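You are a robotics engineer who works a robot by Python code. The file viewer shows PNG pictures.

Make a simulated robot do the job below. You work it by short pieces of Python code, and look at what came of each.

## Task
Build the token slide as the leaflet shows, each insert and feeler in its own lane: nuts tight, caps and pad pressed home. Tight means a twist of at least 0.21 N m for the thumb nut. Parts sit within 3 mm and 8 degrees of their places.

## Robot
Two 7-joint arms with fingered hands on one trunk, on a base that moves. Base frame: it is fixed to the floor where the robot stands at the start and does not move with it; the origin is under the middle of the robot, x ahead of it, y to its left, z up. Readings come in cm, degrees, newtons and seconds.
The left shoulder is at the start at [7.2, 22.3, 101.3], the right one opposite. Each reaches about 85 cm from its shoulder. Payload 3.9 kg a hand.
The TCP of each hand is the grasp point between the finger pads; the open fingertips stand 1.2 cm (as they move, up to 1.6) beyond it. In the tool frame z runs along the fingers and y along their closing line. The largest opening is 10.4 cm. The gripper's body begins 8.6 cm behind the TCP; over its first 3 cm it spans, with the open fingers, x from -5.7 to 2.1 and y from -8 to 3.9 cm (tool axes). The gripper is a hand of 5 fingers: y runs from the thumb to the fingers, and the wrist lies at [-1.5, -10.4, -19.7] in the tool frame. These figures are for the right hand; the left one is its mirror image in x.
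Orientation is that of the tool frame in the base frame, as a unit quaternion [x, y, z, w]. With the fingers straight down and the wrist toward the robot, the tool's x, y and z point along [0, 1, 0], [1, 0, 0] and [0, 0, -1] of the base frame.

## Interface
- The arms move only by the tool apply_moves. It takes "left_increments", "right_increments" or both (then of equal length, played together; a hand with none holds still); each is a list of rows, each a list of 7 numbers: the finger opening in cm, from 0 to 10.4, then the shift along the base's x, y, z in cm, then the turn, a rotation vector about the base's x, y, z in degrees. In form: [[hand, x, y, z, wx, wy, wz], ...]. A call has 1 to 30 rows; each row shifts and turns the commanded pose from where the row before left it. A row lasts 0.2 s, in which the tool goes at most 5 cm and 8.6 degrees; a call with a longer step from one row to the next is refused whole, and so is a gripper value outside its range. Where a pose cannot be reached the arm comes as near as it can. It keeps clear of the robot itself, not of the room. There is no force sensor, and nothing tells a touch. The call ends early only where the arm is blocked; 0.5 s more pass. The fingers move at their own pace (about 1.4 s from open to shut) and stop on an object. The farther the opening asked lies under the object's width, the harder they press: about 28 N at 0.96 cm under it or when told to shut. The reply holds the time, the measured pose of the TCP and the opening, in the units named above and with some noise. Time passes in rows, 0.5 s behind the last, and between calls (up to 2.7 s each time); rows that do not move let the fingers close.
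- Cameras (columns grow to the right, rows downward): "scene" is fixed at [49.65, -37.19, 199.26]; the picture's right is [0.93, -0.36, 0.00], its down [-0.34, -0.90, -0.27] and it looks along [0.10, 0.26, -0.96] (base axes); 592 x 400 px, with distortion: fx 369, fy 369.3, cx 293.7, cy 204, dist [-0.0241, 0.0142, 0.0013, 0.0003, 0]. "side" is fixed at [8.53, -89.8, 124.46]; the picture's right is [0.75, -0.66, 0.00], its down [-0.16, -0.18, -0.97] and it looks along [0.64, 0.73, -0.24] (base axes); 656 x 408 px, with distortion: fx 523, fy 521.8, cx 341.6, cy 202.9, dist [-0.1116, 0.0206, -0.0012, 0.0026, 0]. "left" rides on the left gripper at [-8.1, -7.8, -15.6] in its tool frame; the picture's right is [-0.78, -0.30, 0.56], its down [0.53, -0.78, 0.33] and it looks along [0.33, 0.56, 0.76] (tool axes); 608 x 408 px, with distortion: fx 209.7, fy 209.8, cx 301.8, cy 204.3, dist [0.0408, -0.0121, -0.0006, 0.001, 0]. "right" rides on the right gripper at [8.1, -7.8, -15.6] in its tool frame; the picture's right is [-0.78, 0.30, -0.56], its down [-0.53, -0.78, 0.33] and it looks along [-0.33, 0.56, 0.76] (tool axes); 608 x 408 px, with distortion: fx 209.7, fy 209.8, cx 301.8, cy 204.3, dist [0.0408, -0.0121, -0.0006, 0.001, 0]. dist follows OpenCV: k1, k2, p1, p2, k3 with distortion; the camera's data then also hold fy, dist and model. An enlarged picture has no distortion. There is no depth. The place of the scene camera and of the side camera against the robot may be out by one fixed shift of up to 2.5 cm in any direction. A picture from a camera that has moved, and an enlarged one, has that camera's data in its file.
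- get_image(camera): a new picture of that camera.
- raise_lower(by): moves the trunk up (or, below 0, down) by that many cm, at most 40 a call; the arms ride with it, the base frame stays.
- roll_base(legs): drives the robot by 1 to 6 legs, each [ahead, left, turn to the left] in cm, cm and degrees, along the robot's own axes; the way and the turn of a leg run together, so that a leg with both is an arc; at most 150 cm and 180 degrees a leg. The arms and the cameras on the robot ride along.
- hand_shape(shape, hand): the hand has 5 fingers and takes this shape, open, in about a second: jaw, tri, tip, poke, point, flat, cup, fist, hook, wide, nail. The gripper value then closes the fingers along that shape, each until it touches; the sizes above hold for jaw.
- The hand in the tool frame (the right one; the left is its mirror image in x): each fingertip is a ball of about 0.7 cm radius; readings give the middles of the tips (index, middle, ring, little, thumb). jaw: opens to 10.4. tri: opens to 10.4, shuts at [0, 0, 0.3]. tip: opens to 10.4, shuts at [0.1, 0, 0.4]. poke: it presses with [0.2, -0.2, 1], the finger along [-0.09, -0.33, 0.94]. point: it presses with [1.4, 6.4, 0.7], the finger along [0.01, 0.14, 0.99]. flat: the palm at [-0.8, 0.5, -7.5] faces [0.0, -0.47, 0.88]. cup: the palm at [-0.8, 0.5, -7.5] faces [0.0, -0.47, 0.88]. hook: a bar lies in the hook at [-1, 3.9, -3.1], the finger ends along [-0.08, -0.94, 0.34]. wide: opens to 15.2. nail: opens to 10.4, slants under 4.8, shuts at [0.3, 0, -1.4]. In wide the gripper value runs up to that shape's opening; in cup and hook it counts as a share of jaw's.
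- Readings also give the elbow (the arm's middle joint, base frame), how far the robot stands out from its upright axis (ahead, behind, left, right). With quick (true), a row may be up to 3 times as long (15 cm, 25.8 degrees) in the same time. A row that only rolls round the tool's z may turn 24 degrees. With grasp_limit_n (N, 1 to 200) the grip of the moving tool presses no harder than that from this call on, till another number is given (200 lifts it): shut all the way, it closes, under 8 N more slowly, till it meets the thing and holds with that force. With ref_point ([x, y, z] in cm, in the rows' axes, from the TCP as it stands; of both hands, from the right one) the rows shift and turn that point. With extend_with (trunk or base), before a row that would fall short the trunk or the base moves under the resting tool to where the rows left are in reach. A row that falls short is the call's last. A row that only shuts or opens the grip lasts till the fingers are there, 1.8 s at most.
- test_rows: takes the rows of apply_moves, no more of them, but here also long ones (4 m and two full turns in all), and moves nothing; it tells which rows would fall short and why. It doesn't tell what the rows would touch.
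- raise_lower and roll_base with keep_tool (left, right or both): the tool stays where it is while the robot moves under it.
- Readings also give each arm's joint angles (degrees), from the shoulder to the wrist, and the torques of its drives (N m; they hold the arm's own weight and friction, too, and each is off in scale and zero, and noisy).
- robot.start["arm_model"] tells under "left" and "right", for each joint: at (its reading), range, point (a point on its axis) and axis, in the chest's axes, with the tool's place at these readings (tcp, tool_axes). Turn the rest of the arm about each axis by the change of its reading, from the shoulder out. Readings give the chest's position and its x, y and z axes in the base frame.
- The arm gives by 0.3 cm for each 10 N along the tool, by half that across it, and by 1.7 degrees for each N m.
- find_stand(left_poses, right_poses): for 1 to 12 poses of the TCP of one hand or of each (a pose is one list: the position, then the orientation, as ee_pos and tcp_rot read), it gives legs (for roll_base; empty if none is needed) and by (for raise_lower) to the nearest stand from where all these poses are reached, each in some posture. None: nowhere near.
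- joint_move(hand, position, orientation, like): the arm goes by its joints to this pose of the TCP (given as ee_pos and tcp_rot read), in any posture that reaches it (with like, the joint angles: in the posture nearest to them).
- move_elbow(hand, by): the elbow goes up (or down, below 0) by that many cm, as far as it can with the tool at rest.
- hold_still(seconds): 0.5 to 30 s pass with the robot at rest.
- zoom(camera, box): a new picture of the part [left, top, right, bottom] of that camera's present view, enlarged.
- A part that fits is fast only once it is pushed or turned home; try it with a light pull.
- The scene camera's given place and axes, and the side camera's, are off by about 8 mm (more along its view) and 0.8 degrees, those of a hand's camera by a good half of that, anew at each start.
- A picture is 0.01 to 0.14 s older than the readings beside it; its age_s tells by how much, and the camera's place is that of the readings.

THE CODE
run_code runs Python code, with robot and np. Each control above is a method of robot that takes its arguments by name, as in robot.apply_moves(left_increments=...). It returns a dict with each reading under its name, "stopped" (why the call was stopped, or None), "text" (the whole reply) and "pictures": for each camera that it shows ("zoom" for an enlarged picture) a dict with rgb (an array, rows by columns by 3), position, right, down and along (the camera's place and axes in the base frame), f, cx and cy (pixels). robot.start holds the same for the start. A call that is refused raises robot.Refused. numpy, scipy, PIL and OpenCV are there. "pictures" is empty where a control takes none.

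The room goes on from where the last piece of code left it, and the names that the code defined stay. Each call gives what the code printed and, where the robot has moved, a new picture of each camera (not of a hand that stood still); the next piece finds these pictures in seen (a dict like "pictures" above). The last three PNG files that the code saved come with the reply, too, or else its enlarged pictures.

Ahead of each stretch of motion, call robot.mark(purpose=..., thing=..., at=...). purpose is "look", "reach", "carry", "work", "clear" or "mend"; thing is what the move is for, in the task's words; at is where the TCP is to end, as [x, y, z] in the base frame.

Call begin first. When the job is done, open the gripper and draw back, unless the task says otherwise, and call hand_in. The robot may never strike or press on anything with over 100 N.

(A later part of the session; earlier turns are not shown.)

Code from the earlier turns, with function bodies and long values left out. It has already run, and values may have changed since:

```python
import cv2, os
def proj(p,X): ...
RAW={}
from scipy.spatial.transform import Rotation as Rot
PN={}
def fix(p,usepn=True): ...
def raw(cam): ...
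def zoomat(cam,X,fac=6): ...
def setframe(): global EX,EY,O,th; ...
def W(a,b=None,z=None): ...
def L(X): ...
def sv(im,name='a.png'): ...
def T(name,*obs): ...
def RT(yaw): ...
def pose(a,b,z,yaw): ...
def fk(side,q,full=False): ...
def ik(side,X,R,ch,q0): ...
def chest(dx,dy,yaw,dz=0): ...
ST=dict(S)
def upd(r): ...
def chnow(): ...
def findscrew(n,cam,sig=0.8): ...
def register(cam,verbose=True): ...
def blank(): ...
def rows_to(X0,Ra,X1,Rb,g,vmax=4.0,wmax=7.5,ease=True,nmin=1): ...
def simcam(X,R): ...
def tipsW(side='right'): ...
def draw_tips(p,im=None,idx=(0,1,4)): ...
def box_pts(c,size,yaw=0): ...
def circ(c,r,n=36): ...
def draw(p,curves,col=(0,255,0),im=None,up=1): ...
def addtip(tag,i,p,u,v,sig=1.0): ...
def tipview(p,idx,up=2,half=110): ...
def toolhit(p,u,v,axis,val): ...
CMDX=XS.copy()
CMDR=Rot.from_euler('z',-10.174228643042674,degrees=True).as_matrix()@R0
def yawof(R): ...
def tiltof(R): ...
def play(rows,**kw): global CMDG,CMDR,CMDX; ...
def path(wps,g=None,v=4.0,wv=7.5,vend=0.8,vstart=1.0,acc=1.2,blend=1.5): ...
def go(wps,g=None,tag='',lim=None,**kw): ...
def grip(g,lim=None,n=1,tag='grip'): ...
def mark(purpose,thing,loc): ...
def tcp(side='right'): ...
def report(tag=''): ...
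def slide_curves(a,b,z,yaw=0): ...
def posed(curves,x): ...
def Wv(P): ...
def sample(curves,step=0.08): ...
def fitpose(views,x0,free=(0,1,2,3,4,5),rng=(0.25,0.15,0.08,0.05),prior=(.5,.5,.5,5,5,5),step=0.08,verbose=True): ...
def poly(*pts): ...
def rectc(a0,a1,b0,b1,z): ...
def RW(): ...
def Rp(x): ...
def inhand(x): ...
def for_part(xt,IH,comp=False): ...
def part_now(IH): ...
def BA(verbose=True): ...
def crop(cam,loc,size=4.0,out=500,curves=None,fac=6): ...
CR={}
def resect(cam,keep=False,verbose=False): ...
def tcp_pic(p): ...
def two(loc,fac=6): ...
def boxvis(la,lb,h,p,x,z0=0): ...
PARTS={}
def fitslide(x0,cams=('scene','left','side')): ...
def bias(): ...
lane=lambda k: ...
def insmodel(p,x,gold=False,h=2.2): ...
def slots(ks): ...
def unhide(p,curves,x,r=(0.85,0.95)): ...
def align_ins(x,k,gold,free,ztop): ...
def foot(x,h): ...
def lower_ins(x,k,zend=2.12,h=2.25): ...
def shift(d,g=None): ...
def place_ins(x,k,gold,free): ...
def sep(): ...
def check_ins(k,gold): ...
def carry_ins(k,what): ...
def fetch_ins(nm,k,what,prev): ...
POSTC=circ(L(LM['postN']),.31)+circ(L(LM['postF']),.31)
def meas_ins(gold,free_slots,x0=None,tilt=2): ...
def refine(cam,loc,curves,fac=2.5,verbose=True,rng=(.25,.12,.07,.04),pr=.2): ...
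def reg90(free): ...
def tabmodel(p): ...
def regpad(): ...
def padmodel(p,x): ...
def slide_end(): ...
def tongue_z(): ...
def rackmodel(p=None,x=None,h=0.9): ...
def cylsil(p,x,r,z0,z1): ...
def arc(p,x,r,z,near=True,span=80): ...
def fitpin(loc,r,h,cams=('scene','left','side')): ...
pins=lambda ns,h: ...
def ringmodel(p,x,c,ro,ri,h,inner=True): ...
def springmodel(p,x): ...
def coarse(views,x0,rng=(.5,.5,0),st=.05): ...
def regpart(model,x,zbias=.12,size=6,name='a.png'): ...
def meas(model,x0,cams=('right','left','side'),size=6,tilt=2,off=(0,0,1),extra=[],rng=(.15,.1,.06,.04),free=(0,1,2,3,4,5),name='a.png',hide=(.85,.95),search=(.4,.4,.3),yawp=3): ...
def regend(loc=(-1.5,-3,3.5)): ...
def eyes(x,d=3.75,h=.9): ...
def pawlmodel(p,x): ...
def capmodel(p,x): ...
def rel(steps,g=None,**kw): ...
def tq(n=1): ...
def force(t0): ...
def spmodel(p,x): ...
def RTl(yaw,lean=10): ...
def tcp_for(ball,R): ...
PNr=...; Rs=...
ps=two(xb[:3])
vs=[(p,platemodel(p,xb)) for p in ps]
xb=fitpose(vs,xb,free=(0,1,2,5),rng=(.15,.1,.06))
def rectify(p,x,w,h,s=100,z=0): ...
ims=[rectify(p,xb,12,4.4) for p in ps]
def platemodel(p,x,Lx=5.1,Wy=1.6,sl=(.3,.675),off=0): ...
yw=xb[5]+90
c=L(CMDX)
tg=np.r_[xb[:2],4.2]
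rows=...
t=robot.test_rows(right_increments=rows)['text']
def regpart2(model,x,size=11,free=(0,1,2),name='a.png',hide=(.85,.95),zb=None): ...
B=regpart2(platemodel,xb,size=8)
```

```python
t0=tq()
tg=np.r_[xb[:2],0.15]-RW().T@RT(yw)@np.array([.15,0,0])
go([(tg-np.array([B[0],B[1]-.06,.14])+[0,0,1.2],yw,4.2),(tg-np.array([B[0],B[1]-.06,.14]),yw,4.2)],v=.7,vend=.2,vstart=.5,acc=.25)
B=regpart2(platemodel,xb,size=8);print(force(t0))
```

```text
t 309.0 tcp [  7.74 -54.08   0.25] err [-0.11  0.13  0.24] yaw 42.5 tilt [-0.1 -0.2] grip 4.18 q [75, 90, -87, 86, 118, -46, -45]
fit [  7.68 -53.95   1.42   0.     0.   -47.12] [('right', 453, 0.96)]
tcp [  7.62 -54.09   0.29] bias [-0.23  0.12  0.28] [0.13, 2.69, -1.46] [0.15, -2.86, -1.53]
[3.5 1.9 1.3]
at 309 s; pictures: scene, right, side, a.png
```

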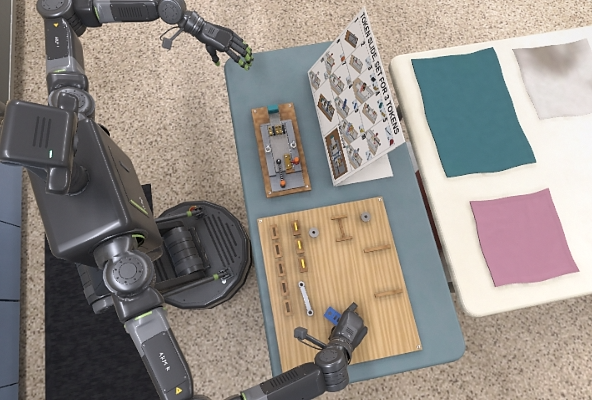

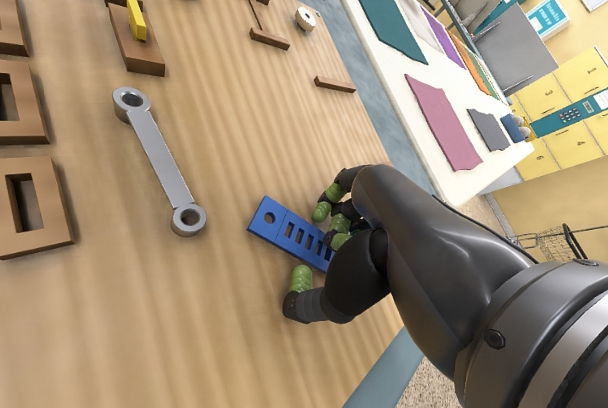

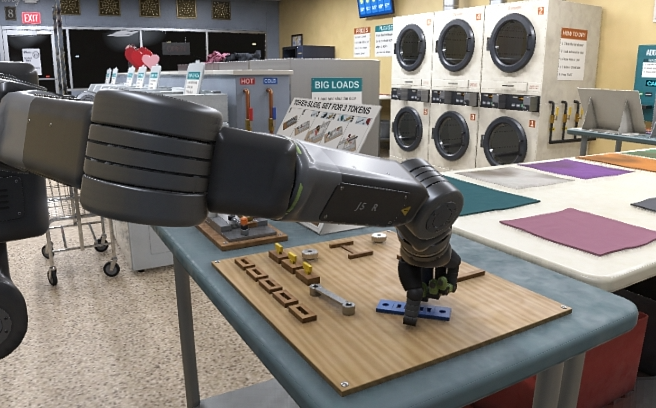

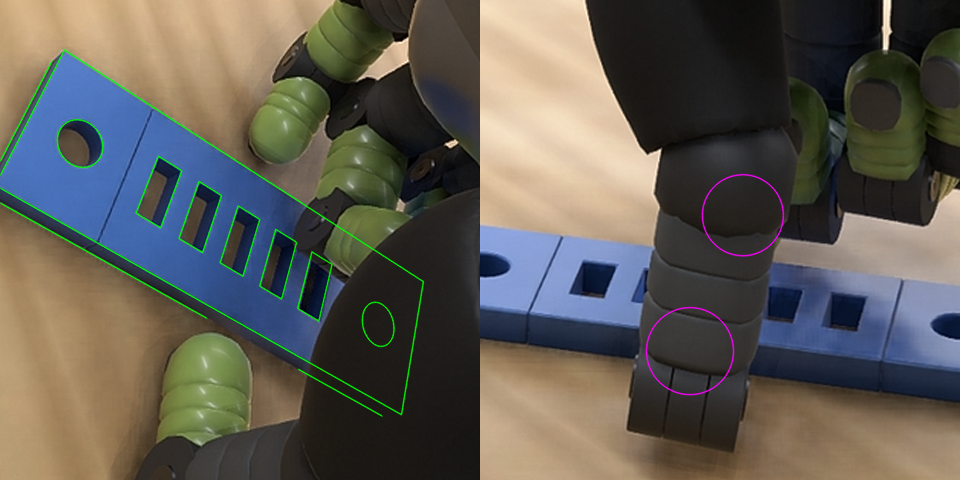

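```python
grip(0,lim=5);print(sep())
raw('side');x=meas(platemodel,xb,size=11,off=(0,0,0),cams=('right','side'),search=(.4,.4,.2),tilt=4)
```

```text
grip t 309.7 tcp [  7.76 -54.07   0.24] err [-0.09  0.14  0.23] yaw 42.5 tilt [-0.1 -0.2] grip 3.09 q [75, 90, -87, 86, 118, -46, -45]
  tips [[0.15, 2.04, -1.39], [-0.83, -0.43, -4.63], [-2.53, -0.66, -5.54], [-3.59, -0.81, -6.18], [0.18, -2.36, -1.5]]
3.0000000000000004
fit [  7.63 -53.99   1.4   -0.65  -0.04 -47.1 ] [('right', 709, 0.96), ('side', 523, 0.85)]
tcp [  7.76 -54.07   0.24] bias [-0.09  0.14  0.23]
at 310 s; pictures: scene, right, side, a.png
```

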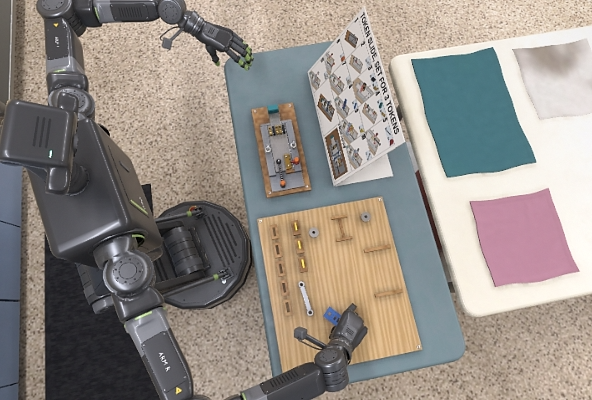

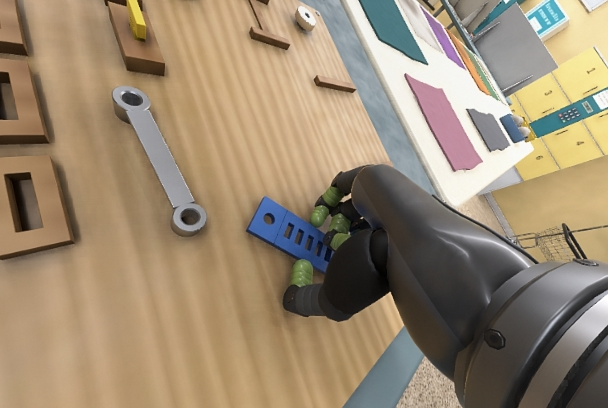

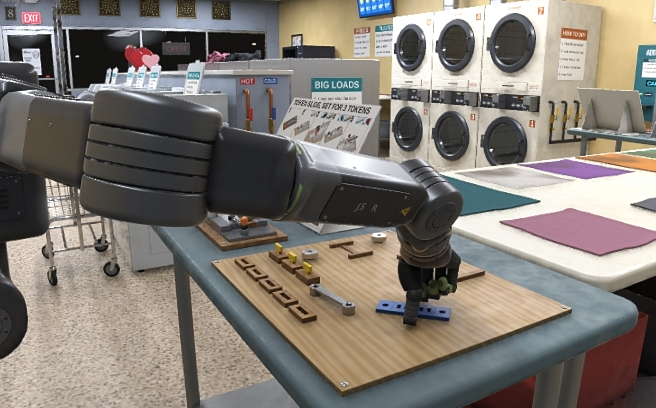

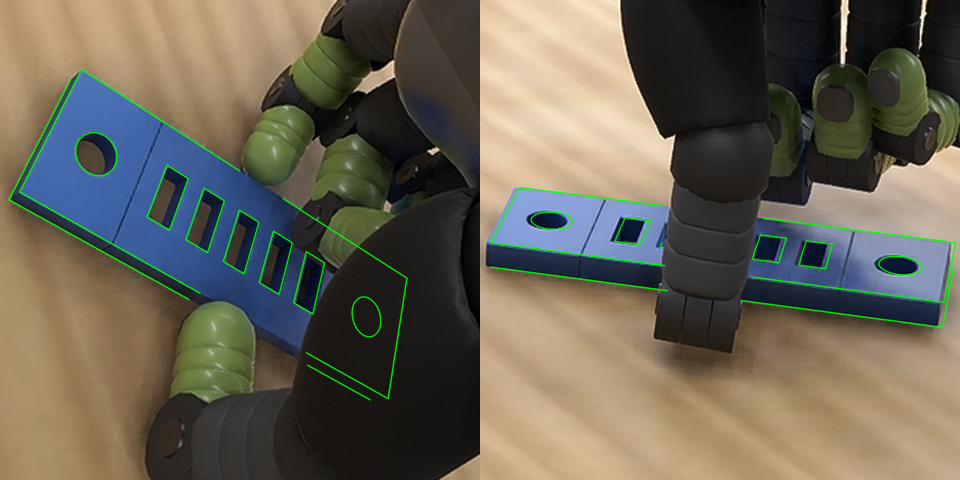

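```python
mark('carry','blue plate',(0,0,4.2))
rel([(0,0,.5),(0,0,.8),(0,0,.8)]);report();print(sep(),ST['right_fingertips'])
raw('side');x=meas(platemodel,xb+[0,0,1.85,0,0,0],size=11,off=(0,0,0),cams=('right','side'),search=(.3,.3,.4),tilt=6)
```

```text
t 310.9 tcp [  7.82 -54.07   2.09] err [-0.04  0.14 -0.02] yaw 42.5 tilt [ 0.  -0.2] grip 2.64 q [76, 91, -84, 86, 116, -50, -43]
2.7600000000000002 [[0.17, 1.99, -1.3], [-0.78, -0.43, -5.51], [-2.5, -0.6, -6.24], [-3.58, -0.84, -6.82], [0.25, -2.17, -1.46]]
fit [  7.55 -54.     3.32  -1.11  -1.68 -47.61] [('right', 609, 0.89), ('side', 882, 0.96)]
tcp [  7.82 -54.07   2.09] bias [-0.04  0.14 -0.02]
at 311 s; pictures: scene, right, side, a.png
```

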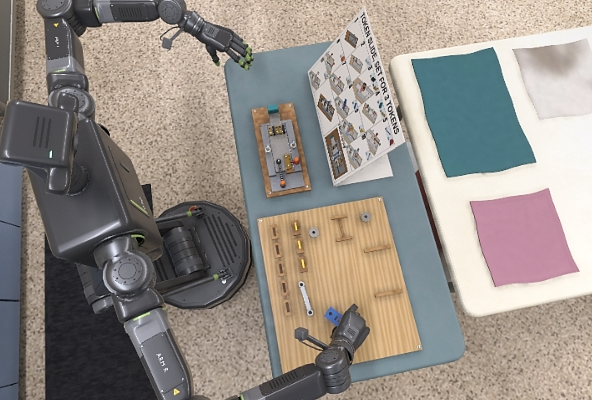

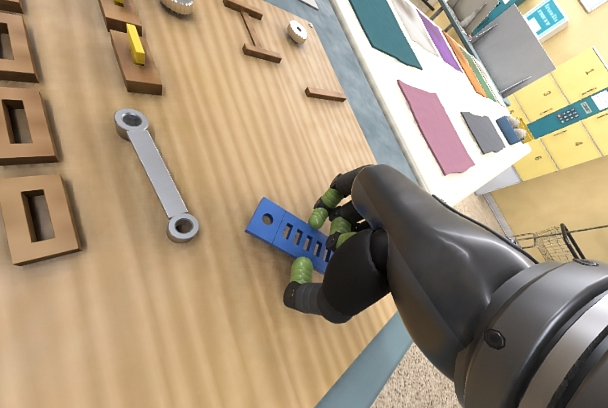

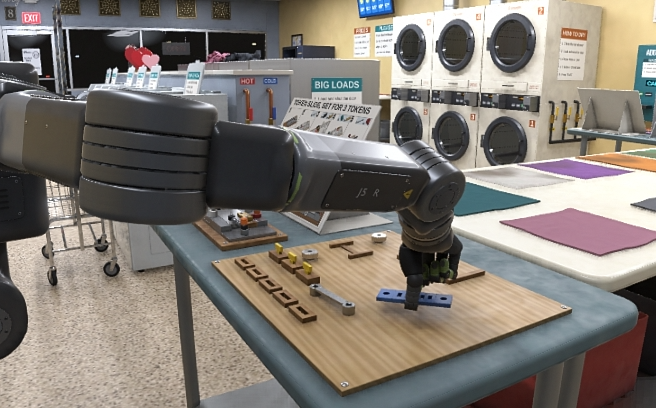

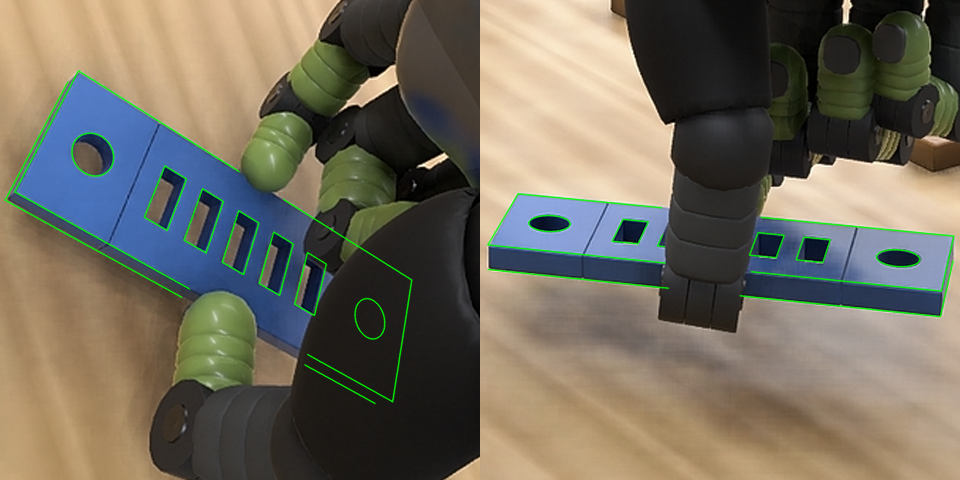

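```python
IH=inhand(x);IH=(IH[0]+np.array([0,0,0]),IH[1]);print(IH[0].round(2))
Xt,Rt=for_part((0,0,9.2,0,0,0),IH);B=np.array([-.1,.33,.05])
rows=path([(L(CMDX)+[0,0,4],yw),(Xt+[1,-8,1.6]-B,Rt),(Xt+[0,0,1.0]-B,Rt),(Xt-B,Rt)],v=3.2,acc=.8,vstart=.8,vend=.4,blend=3)
t=robot.test_rows(right_increments=rows+[[0,0,0,-4.5,0,0,0]])['text'];print(len(rows),t[:200])
if 'every row' in t:
    play(rows);report();regend();print(sep())
    x=meas(platemodel,part_now(IH),size=11,off=(0,0,-.5),tilt=5,search=(.4,.4,.3),extra=POSTC)
```

```text
[ 0.24 -0.14 -1.24]
22 every row is in reach
right fingertips at the last pose, as now bent (base frame): [[64.1, 10.0, 94.7], [64.8, 7.3, 98.8], [66.4, 6.8, 99.5], [67.5, 6.4, 100.0], [63.3, 5.8, 94.8]]
 t 316.3 tcp [ 0.16 -0.05  7.96] err [-0.14  0.11  0.05] yaw 90.0 tilt [ 1.8 -1.5] grip 2.62 q [87, 29, -83, 91, 97, -57, -15]
resect right 3 ['S1', 'L3', 'L6'] pn [-0.05  0.07  0.04] [ 0.03 -0.02  0.03] rms 0.20
refine right [-0.044  0.032 -0.04 ]
2.7600000000000002
fit [-0.01 -0.13  9.15  0.7  -1.84  0.11] [('right', 793, 0.96), ('left', 555, 0.9), ('side', 842, 0.8)]
tcp [ 0.15 -0.02  8.05] bias [-0.15  0.13  0.14]
at 316 s; pictures: scene, right, side, a.png
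```

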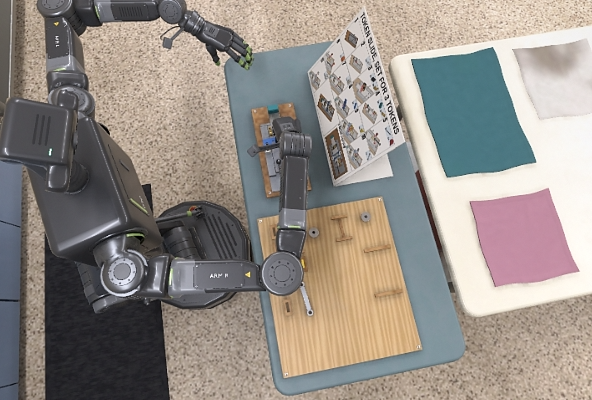

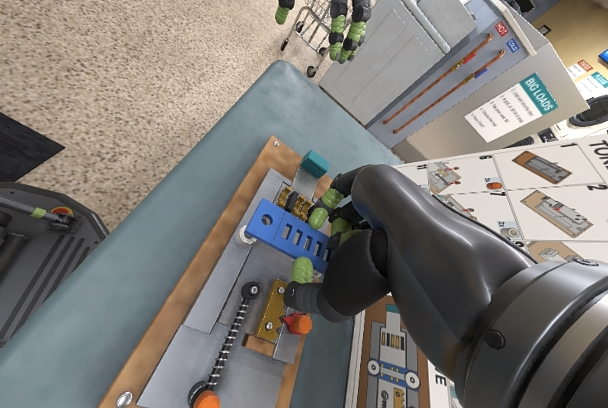

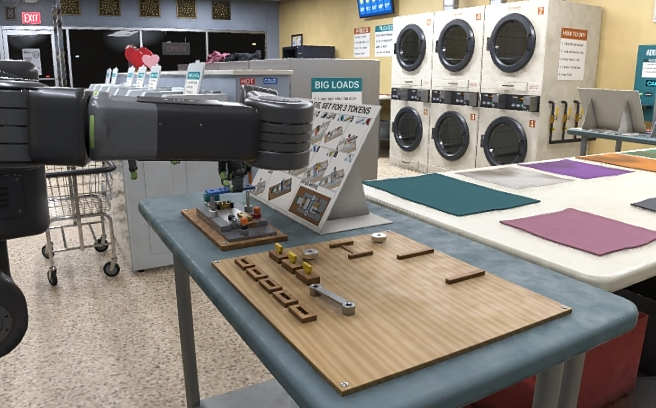

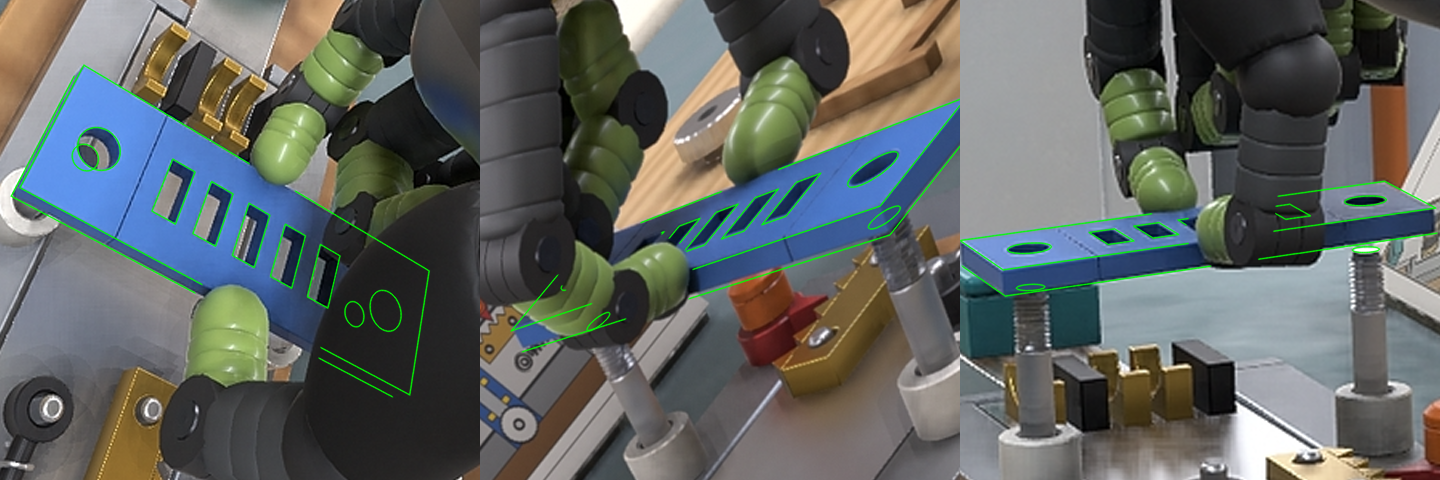

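```python
IH=inhand(x)
go([for_part((0,0,8.85,0,0,0),IH,comp=True)],v=.3,vend=.3,vstart=.3);regend()
x=meas(platemodel,part_now(IH),size=11,off=(0,0,-.5),tilt=5,search=(.2,.2,.2),extra=POSTC)
```

```text
t 317.0 tcp [0.26 0.03 7.56] err [-0.02  0.07 -0.04] yaw 90.1 tilt [ 3.7 -0.7] grip 2.62 q [87, 28, -83, 88, 98, -58, -16]
resect right 3 ['S1', 'L3', 'L6'] pn [-0.06 -0.02  0.17] [ 0.03 -0.14  0.01] rms 0.38
refine right [ 0.006 -0.05   0.012]
fit [ 0.08 -0.03  8.8   0.06 -0.31  0.15] [('right', 814, 0.98), ('left', 545, 0.88), ('side', 847, 0.74)]
tcp [0.2  0.04 7.72] bias [-0.08  0.09  0.12]
at 317 s; pictures: scene, right, side, a.png
```

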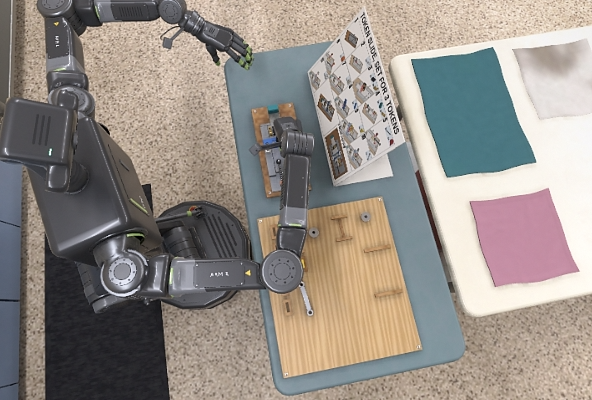

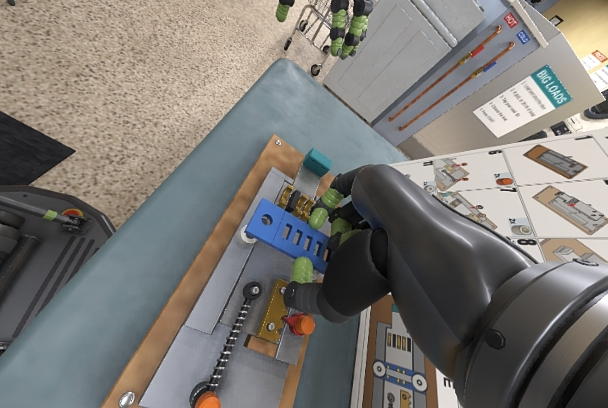

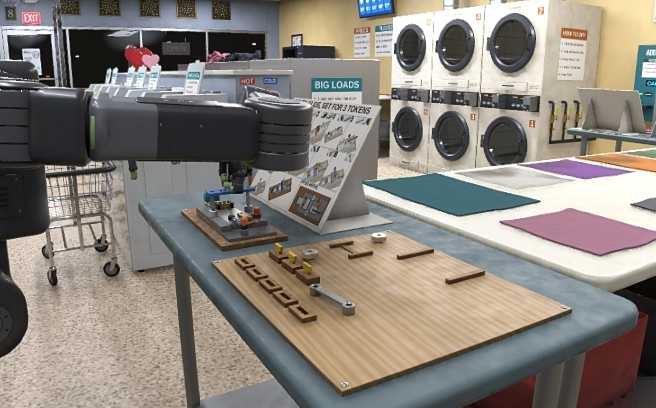

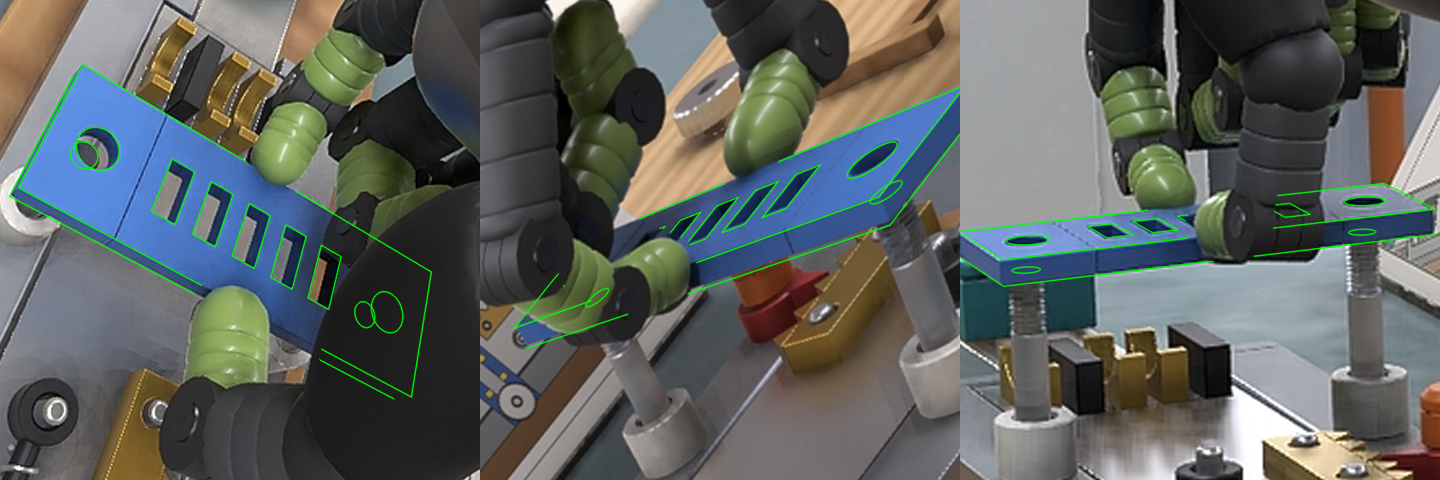

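```python
IH=inhand(x);t0=tq()
rel([(-.07,.03,-.1),(0,0,-.15),(0,0,-.2),(0,0,-.2),(0,0,-.25)]);report();regend()
x=meas(platemodel,part_now(IH),size=11,off=(0,0,-.5),tilt=5,search=(.2,.2,.3),extra=POSTC);print(force(t0),sep())
```

```text
t 318.5 tcp [ 0.1  -0.05  6.68] err [-0.11 -0.03 -0.02] yaw 90.1 tilt [ 3.6 -0.6] grip 2.62 q [86, 28, -84, 89, 98, -58, -16]
resect right 3 ['S1', 'L3', 'L6'] pn [-0.    0.08  0.14] [ 0.08 -0.01 -0.05] rms 0.31
refine right [-0.026 -0.022 -0.022]
fit [-0.01 -0.02  7.93 -0.18 -0.32  0.12] [('right', 766, 0.97), ('left', 561, 0.92), ('side', 859, 0.72)]
tcp [0.11 0.06 6.84] bias [-0.1   0.07  0.14]
[-0.6 -2.2  1. ] 2.7600000000000002
at 319 s; pictures: scene, right, side, a.png
```

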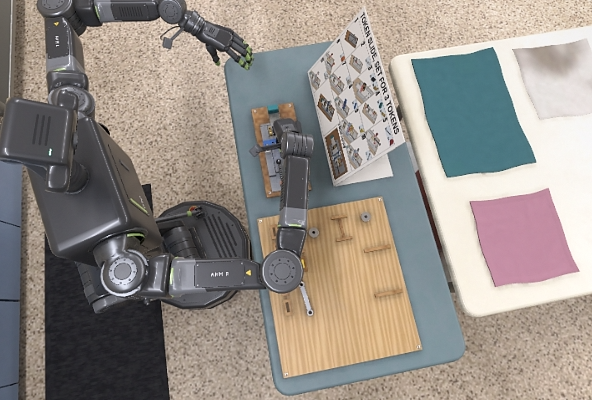

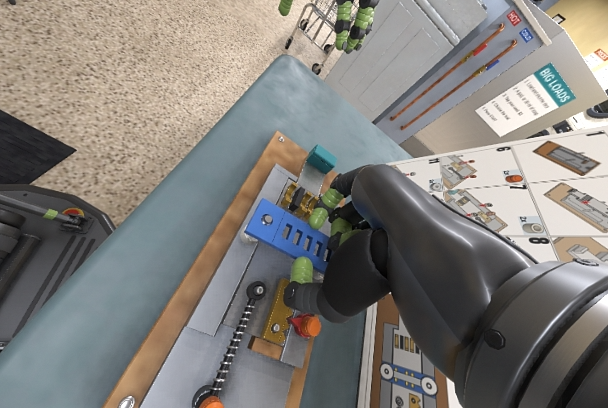

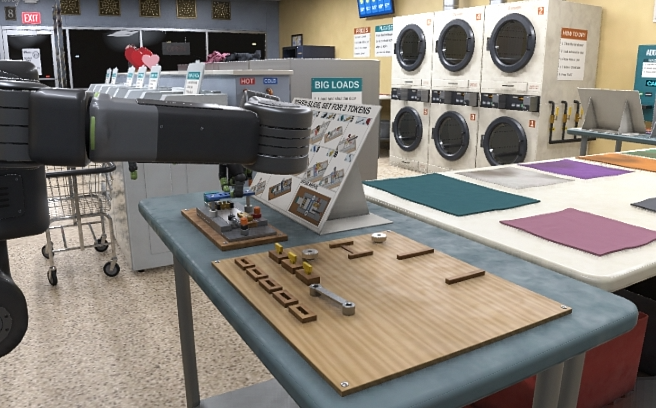

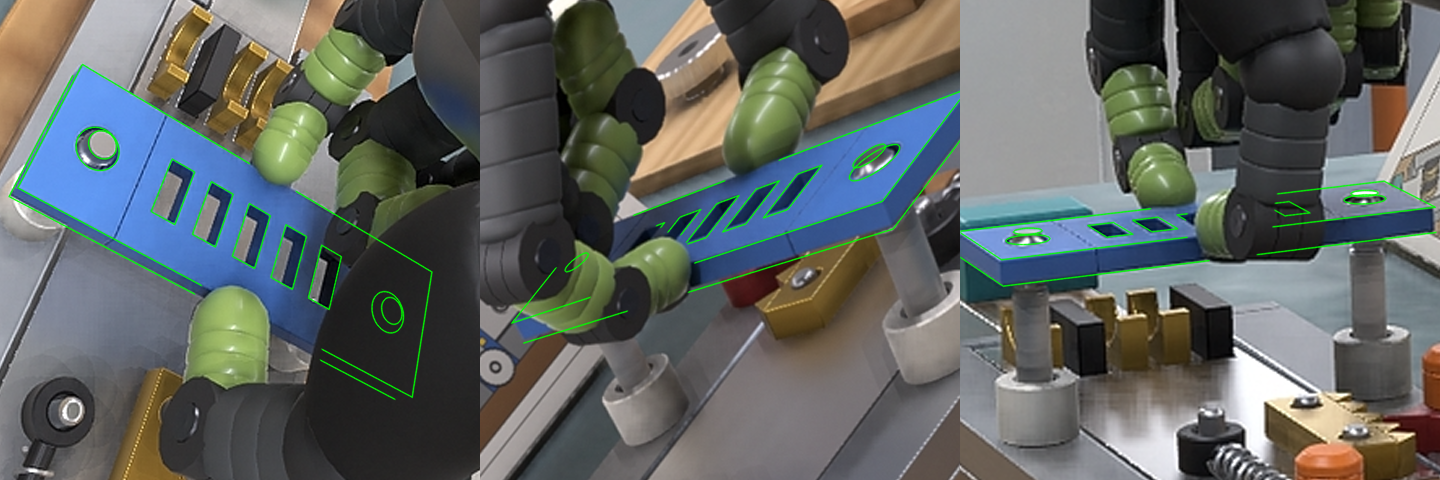

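```python
go([(L(CMDX)+[-.02,.05,-2.2],CMDR)],v=.6,vend=.25,vstart=.35,acc=.2);regend()
x=meas(platemodel,part_now(IH),size=11,off=(0,0,1),tilt=5,search=(.2,.2,.3),extra=POSTC);print(force(t0),sep(),ST['right_fingertips'])
sv(np.hstack([crop('side',(4,0,7.5),6,600),crop('left',(4,0,7.5),6,600)]),'b.png')
```

```text
t 320.2 tcp [0.14 0.17 4.39] err [-0.05  0.13 -0.11] yaw 89.9 tilt [ 3.6 -0.7] grip 2.62 q [83, 27, -84, 88, 96, -56, -17]
resect right 4 ['S1', 'L3', 'L6', 'L9'] pn [-0.12 -0.    0.03] [ 0.14 -0.03 -0.02] rms 3.64
refine right [-0.05  -0.014 -0.028]
fit [-0.04  0.06  5.54 -0.15 -2.87  0.05] [('right', 711, 0.92), ('left', 497, 0.76), ('side', 659, 0.67)]
tcp [0.07 0.16 4.45] bias [-0.12  0.12 -0.05]
[ 1.  -0.3  0. ] 2.7600000000000002 [[0.17, 1.99, -1.3], [-0.75, -0.28, -5.63], [-2.57, -0.56, -6.49], [-3.64, -0.6, -6.9], [0.25, -2.17, -1.46]]
at 320 s; pictures: scene, right, side, a.png, b.png
```

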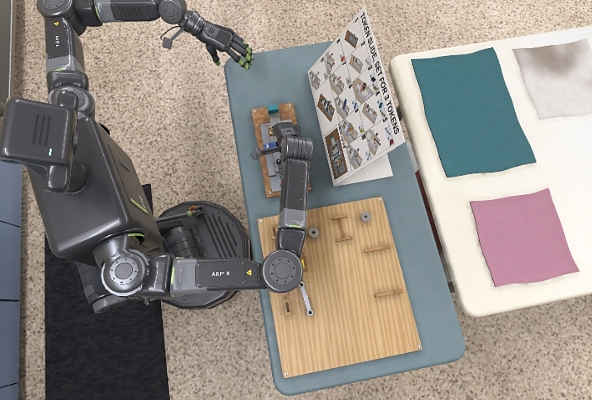

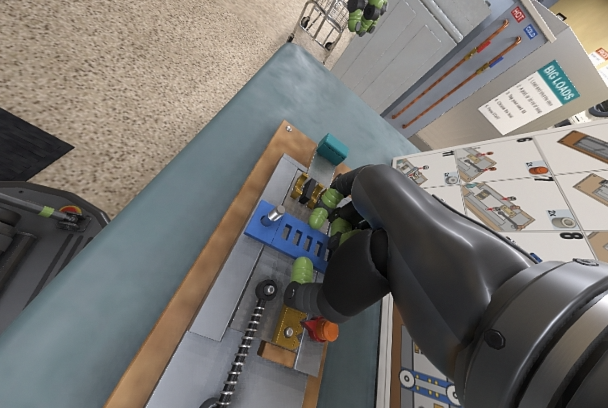

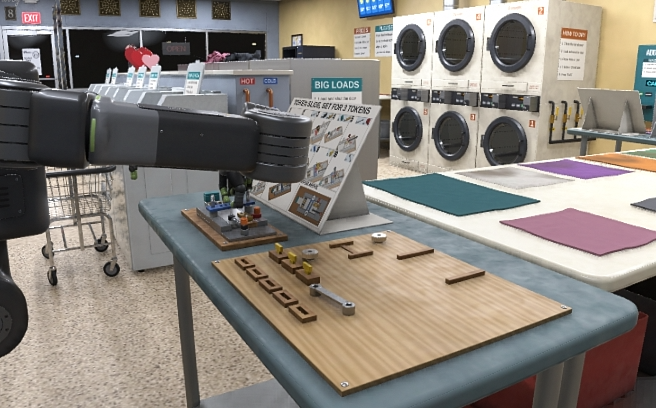

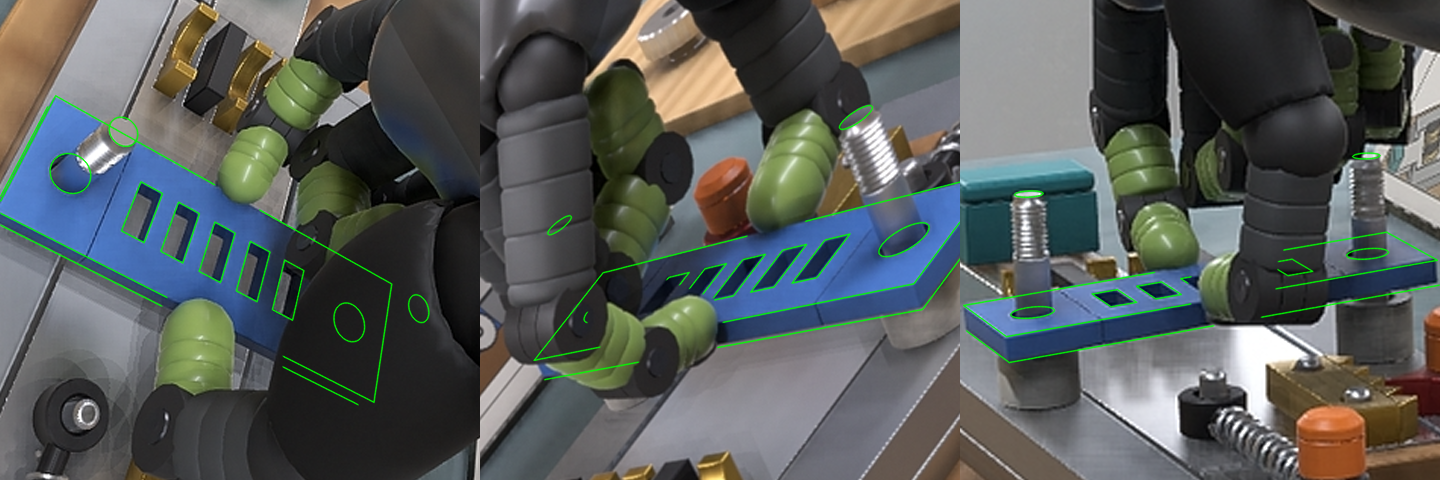

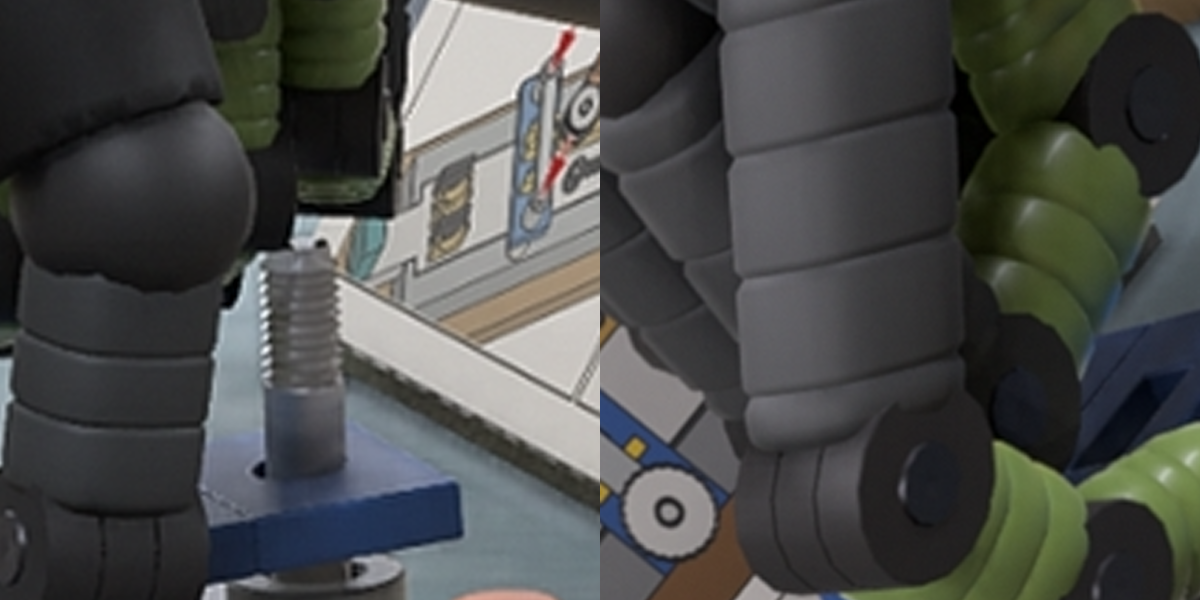

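```python
rel([(0,-.04,-.15)]);mark('clear','blue plate',(0,0,8.5))
play([[4.1,0,0,0,0,0,0]]*3)
print({k:v for k,v in PARTS.items() if k[0]=='f'})
c=L(CMDX);B=np.array([-.22,.2,.1]);f1=np.array([.01,-25.21,3.6])
go([(np.r_[c[:2],8.3],CMDR,4.1),((0.2,-8,8.8),90,4.1),(f1+[0,0,3]-B,90,4.1)],vend=.7,vstart=.7,blend=1.5,v=3.5)
mark('reach','feeler',f1)
r=upd(robot.hand_shape(shape='tip',hand='right'));CMDG=10.4;report()
raw('scene');raw('side');raw('left');resect('left')
xq=meas(platemodel,(0,0,5.23,0,0,0),size=11,off=(0,0,0),tilt=3,search=(.2,.2,.2),cams=('scene','left','side'))
```

```text
{'f1': array([  0.01, -25.21,   3.6 ,   0.  ,   0.  ,   0.  ]), 'f2': array([  0.01, -30.71,   3.6 ,   0.  ,   0.  ,   0.  ]), 'f3': array([  0.01, -36.21,   3.6 ,   0.  ,   0.  ,   0.  ])}
 t 326.1 tcp [  0.31 -25.39   6.58] err [0.08 0.02 0.08] yaw 89.9 tilt [ 0.1 -0.2] grip 4.13 q [80, 68, -78, 108, 109, -62, -40]
 t 327.0 tcp [  0.28 -25.39   6.58] err [0.05 0.02 0.08] yaw 89.9 tilt [ 0.1 -0.2] grip 9.17 q [80, 68, -78, 108, 109, -62, -40]
fit [-0.02  0.07  5.22 -0.23  0.54  0.1 ] [('scene', 1229, 0.81), ('left', 708, 0.86), ('side', 187, 0.67)]
tcp [  0.28 -25.39   6.58] bias [0.05 0.02 0.08]
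at 344 s; pictures: scene, right, side, a.png
```

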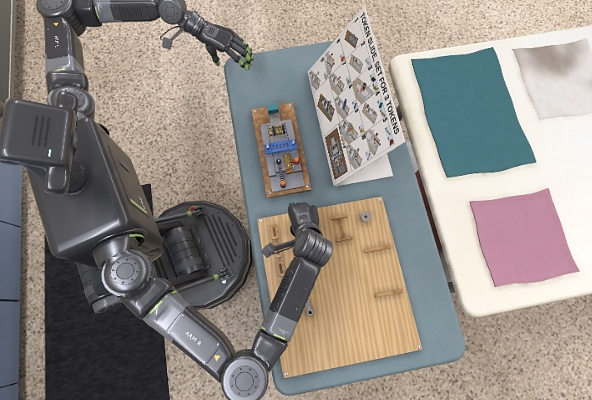

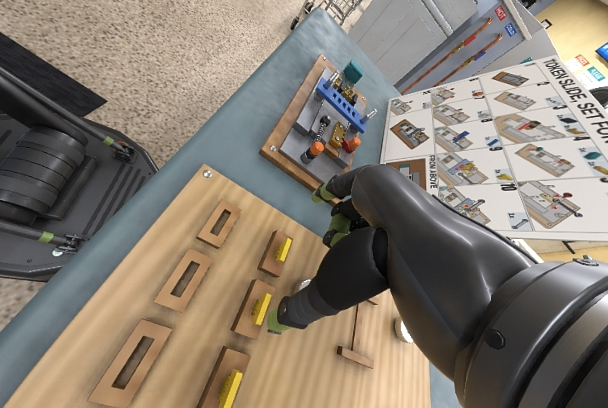

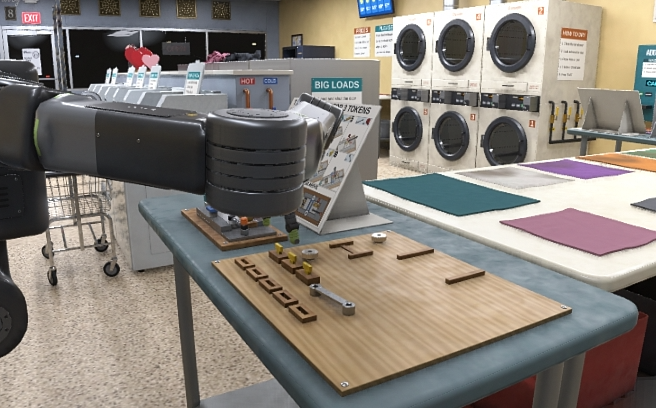

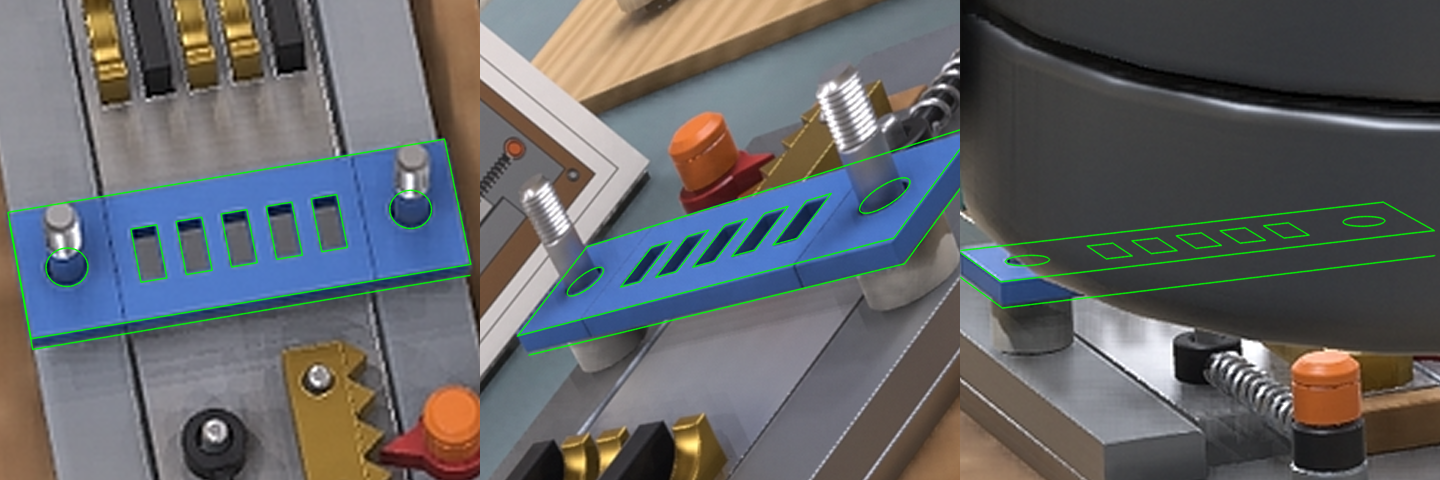

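```python
raw('right')
a=crop('right',f1-[0,0,.8],5,600,fac=6);b=crop('side',f1-[0,0,.8],6,600)
r=robot.zoom(camera='right',box=[465,165,565,232]);
sv(np.hstack([a,b]),'a.png');sv(np.asarray(r['pictures']['zoom']['rgb']),'b.png')
```

```text
at 347 s; pictures: a.png, b.png
```

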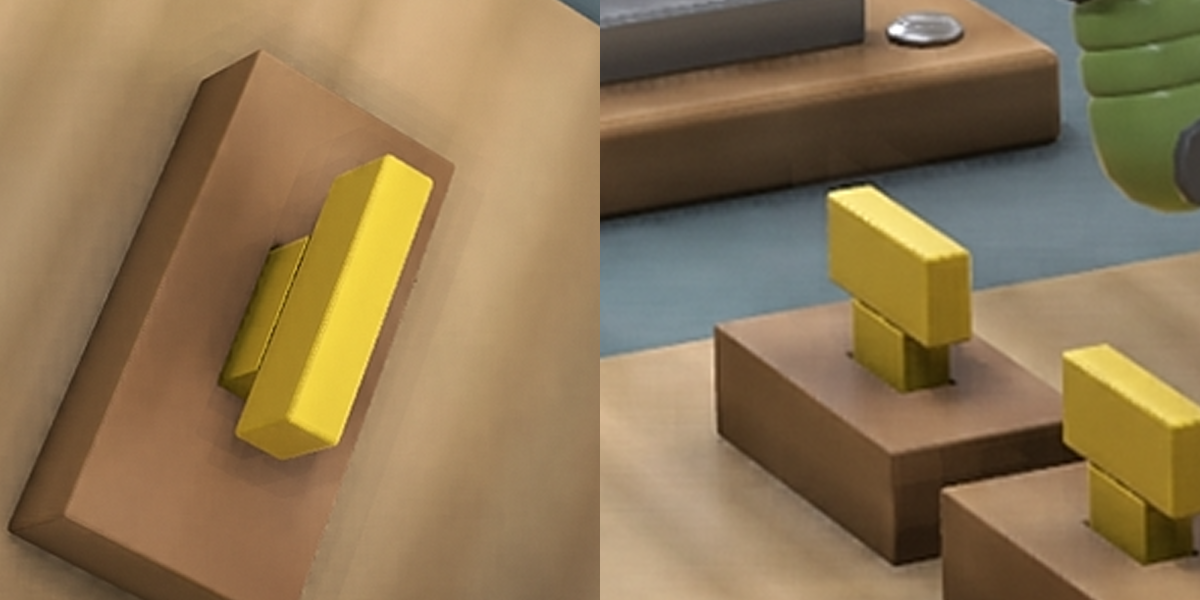

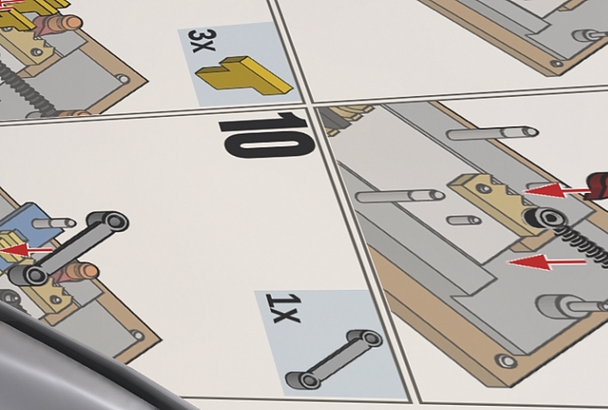

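```python
r=robot.zoom(camera='right',box=[490,165,520,185]);a=np.asarray(r['pictures']['zoom']['rgb'])
r=robot.zoom(camera='right',box=[432,155,492,195]);b=np.asarray(r['pictures']['zoom']['rgb'])
sv(np.hstack([a,b]),'b.png')
def headmodel(p,x):
    cs=boxvis(.48,2.4,.88,p,x)
    R=Rot.from_euler('xyz',x[3:],degrees=True).as_matrix();c=R.T@(L(p['position'])-np.array(x[:3]));sa=np.sign(c[0]);sb=np.sign(c[1])
    if abs(c[0])>.24: cs+=poly((sa*.24,-1.2,-.88),(sa*.24,1.2,-.88))
    if abs(c[1])>1.2: cs+=poly((-.24,sb*1.2,-.88),(.24,sb*1.2,-.88))
    return cs
F1=PARTS['f1'].copy()
ps=[zoomat(c,W(F1[:3]),6) for c in('scene','side')]
for k in('f1','f2','f3'):
    x0=PARTS[k];ps=[zoomat(c,W(x0[:3]),6) for c in('side',)];fitpose([(p,headmodel(p,x0)) for p in ps],x0,free=(0,2),rng=(.1,.06,.04),step=.04)
B=regpart(headmodel,F1,size=4)
```

```text
fit [  0.   -25.21   3.6    0.     0.     0.  ] [('side', 204, 0.87)]
fit [ -0.   -30.71   3.61   0.     0.     0.  ] [('side', 216, 0.88)]
fit [ -0.   -36.21   3.61   0.     0.     0.  ] [('side', 197, 0.86)]
fit [  0.19 -25.23   3.6    0.     0.     0.  ] [('right', 220, 1.0)]
tcp [  0.11 -25.37   6.61] bias [-0.12  0.04  0.11] [0.0, 5.57, 0.27] [0.14, -5.9, 0.16]
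at 355 s; pictures: b.png, a.png
```

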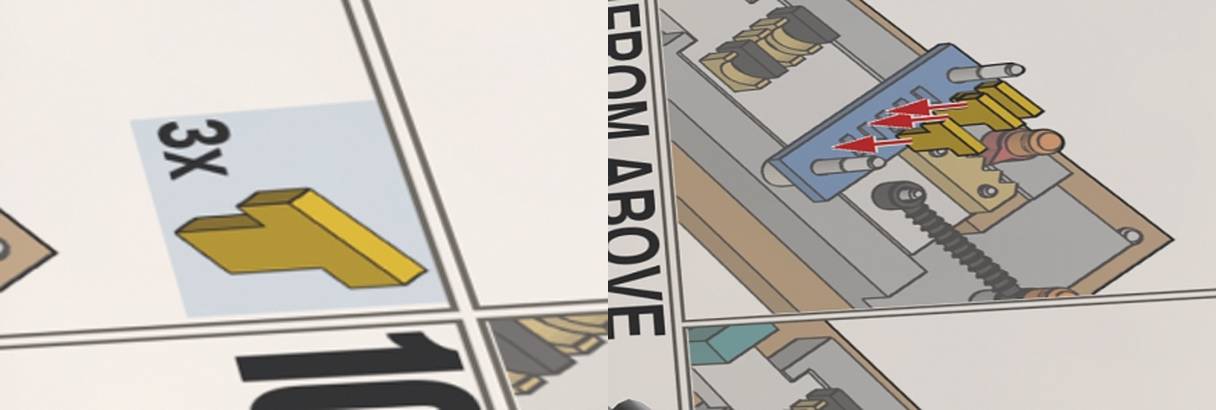

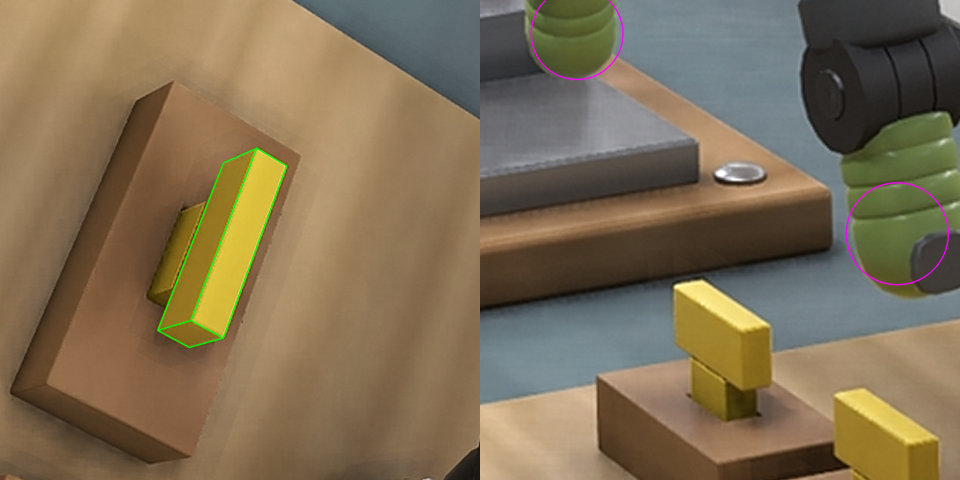

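```python
R90=RT(90)
def fe_t(x): return np.array([x[0],x[1],3.22])-RW().T@R90@np.array([.07,-.1,.33])
tg=fe_t(F1);B[1]+=.05
rows=[[3.3]+[float(v) for v in W(tg+[0,0,2.4]-B)-CMDX]+[0,0,0]];play(rows+[[3.3,0,0,0,0,0,0]]*2+[[3.3,0,0,-d,0,0,0] for d in(.4,.6,.6,.5,.3)],grasp_limit_n=7);report()
B=regpart(headmodel,F1,size=4)
```

```text
t 359.1 tcp [  0.18 -24.95   3.45] err [-0.03  0.25  0.01] yaw 89.8 tilt [ 0.1 -0.1] grip 3.4 q [76, 67, -79, 107, 107, -59, -42]
fit [  0.06 -25.18   3.6    0.     0.     0.  ] [('right', 202, 1.0)]
tcp [  0.12 -24.98   3.53] bias [-0.08  0.21  0.09] [-0.03, 2.31, 0.36] [0.09, -2.51, 0.28]
at 359 s; pictures: scene, right, side, a.png
```

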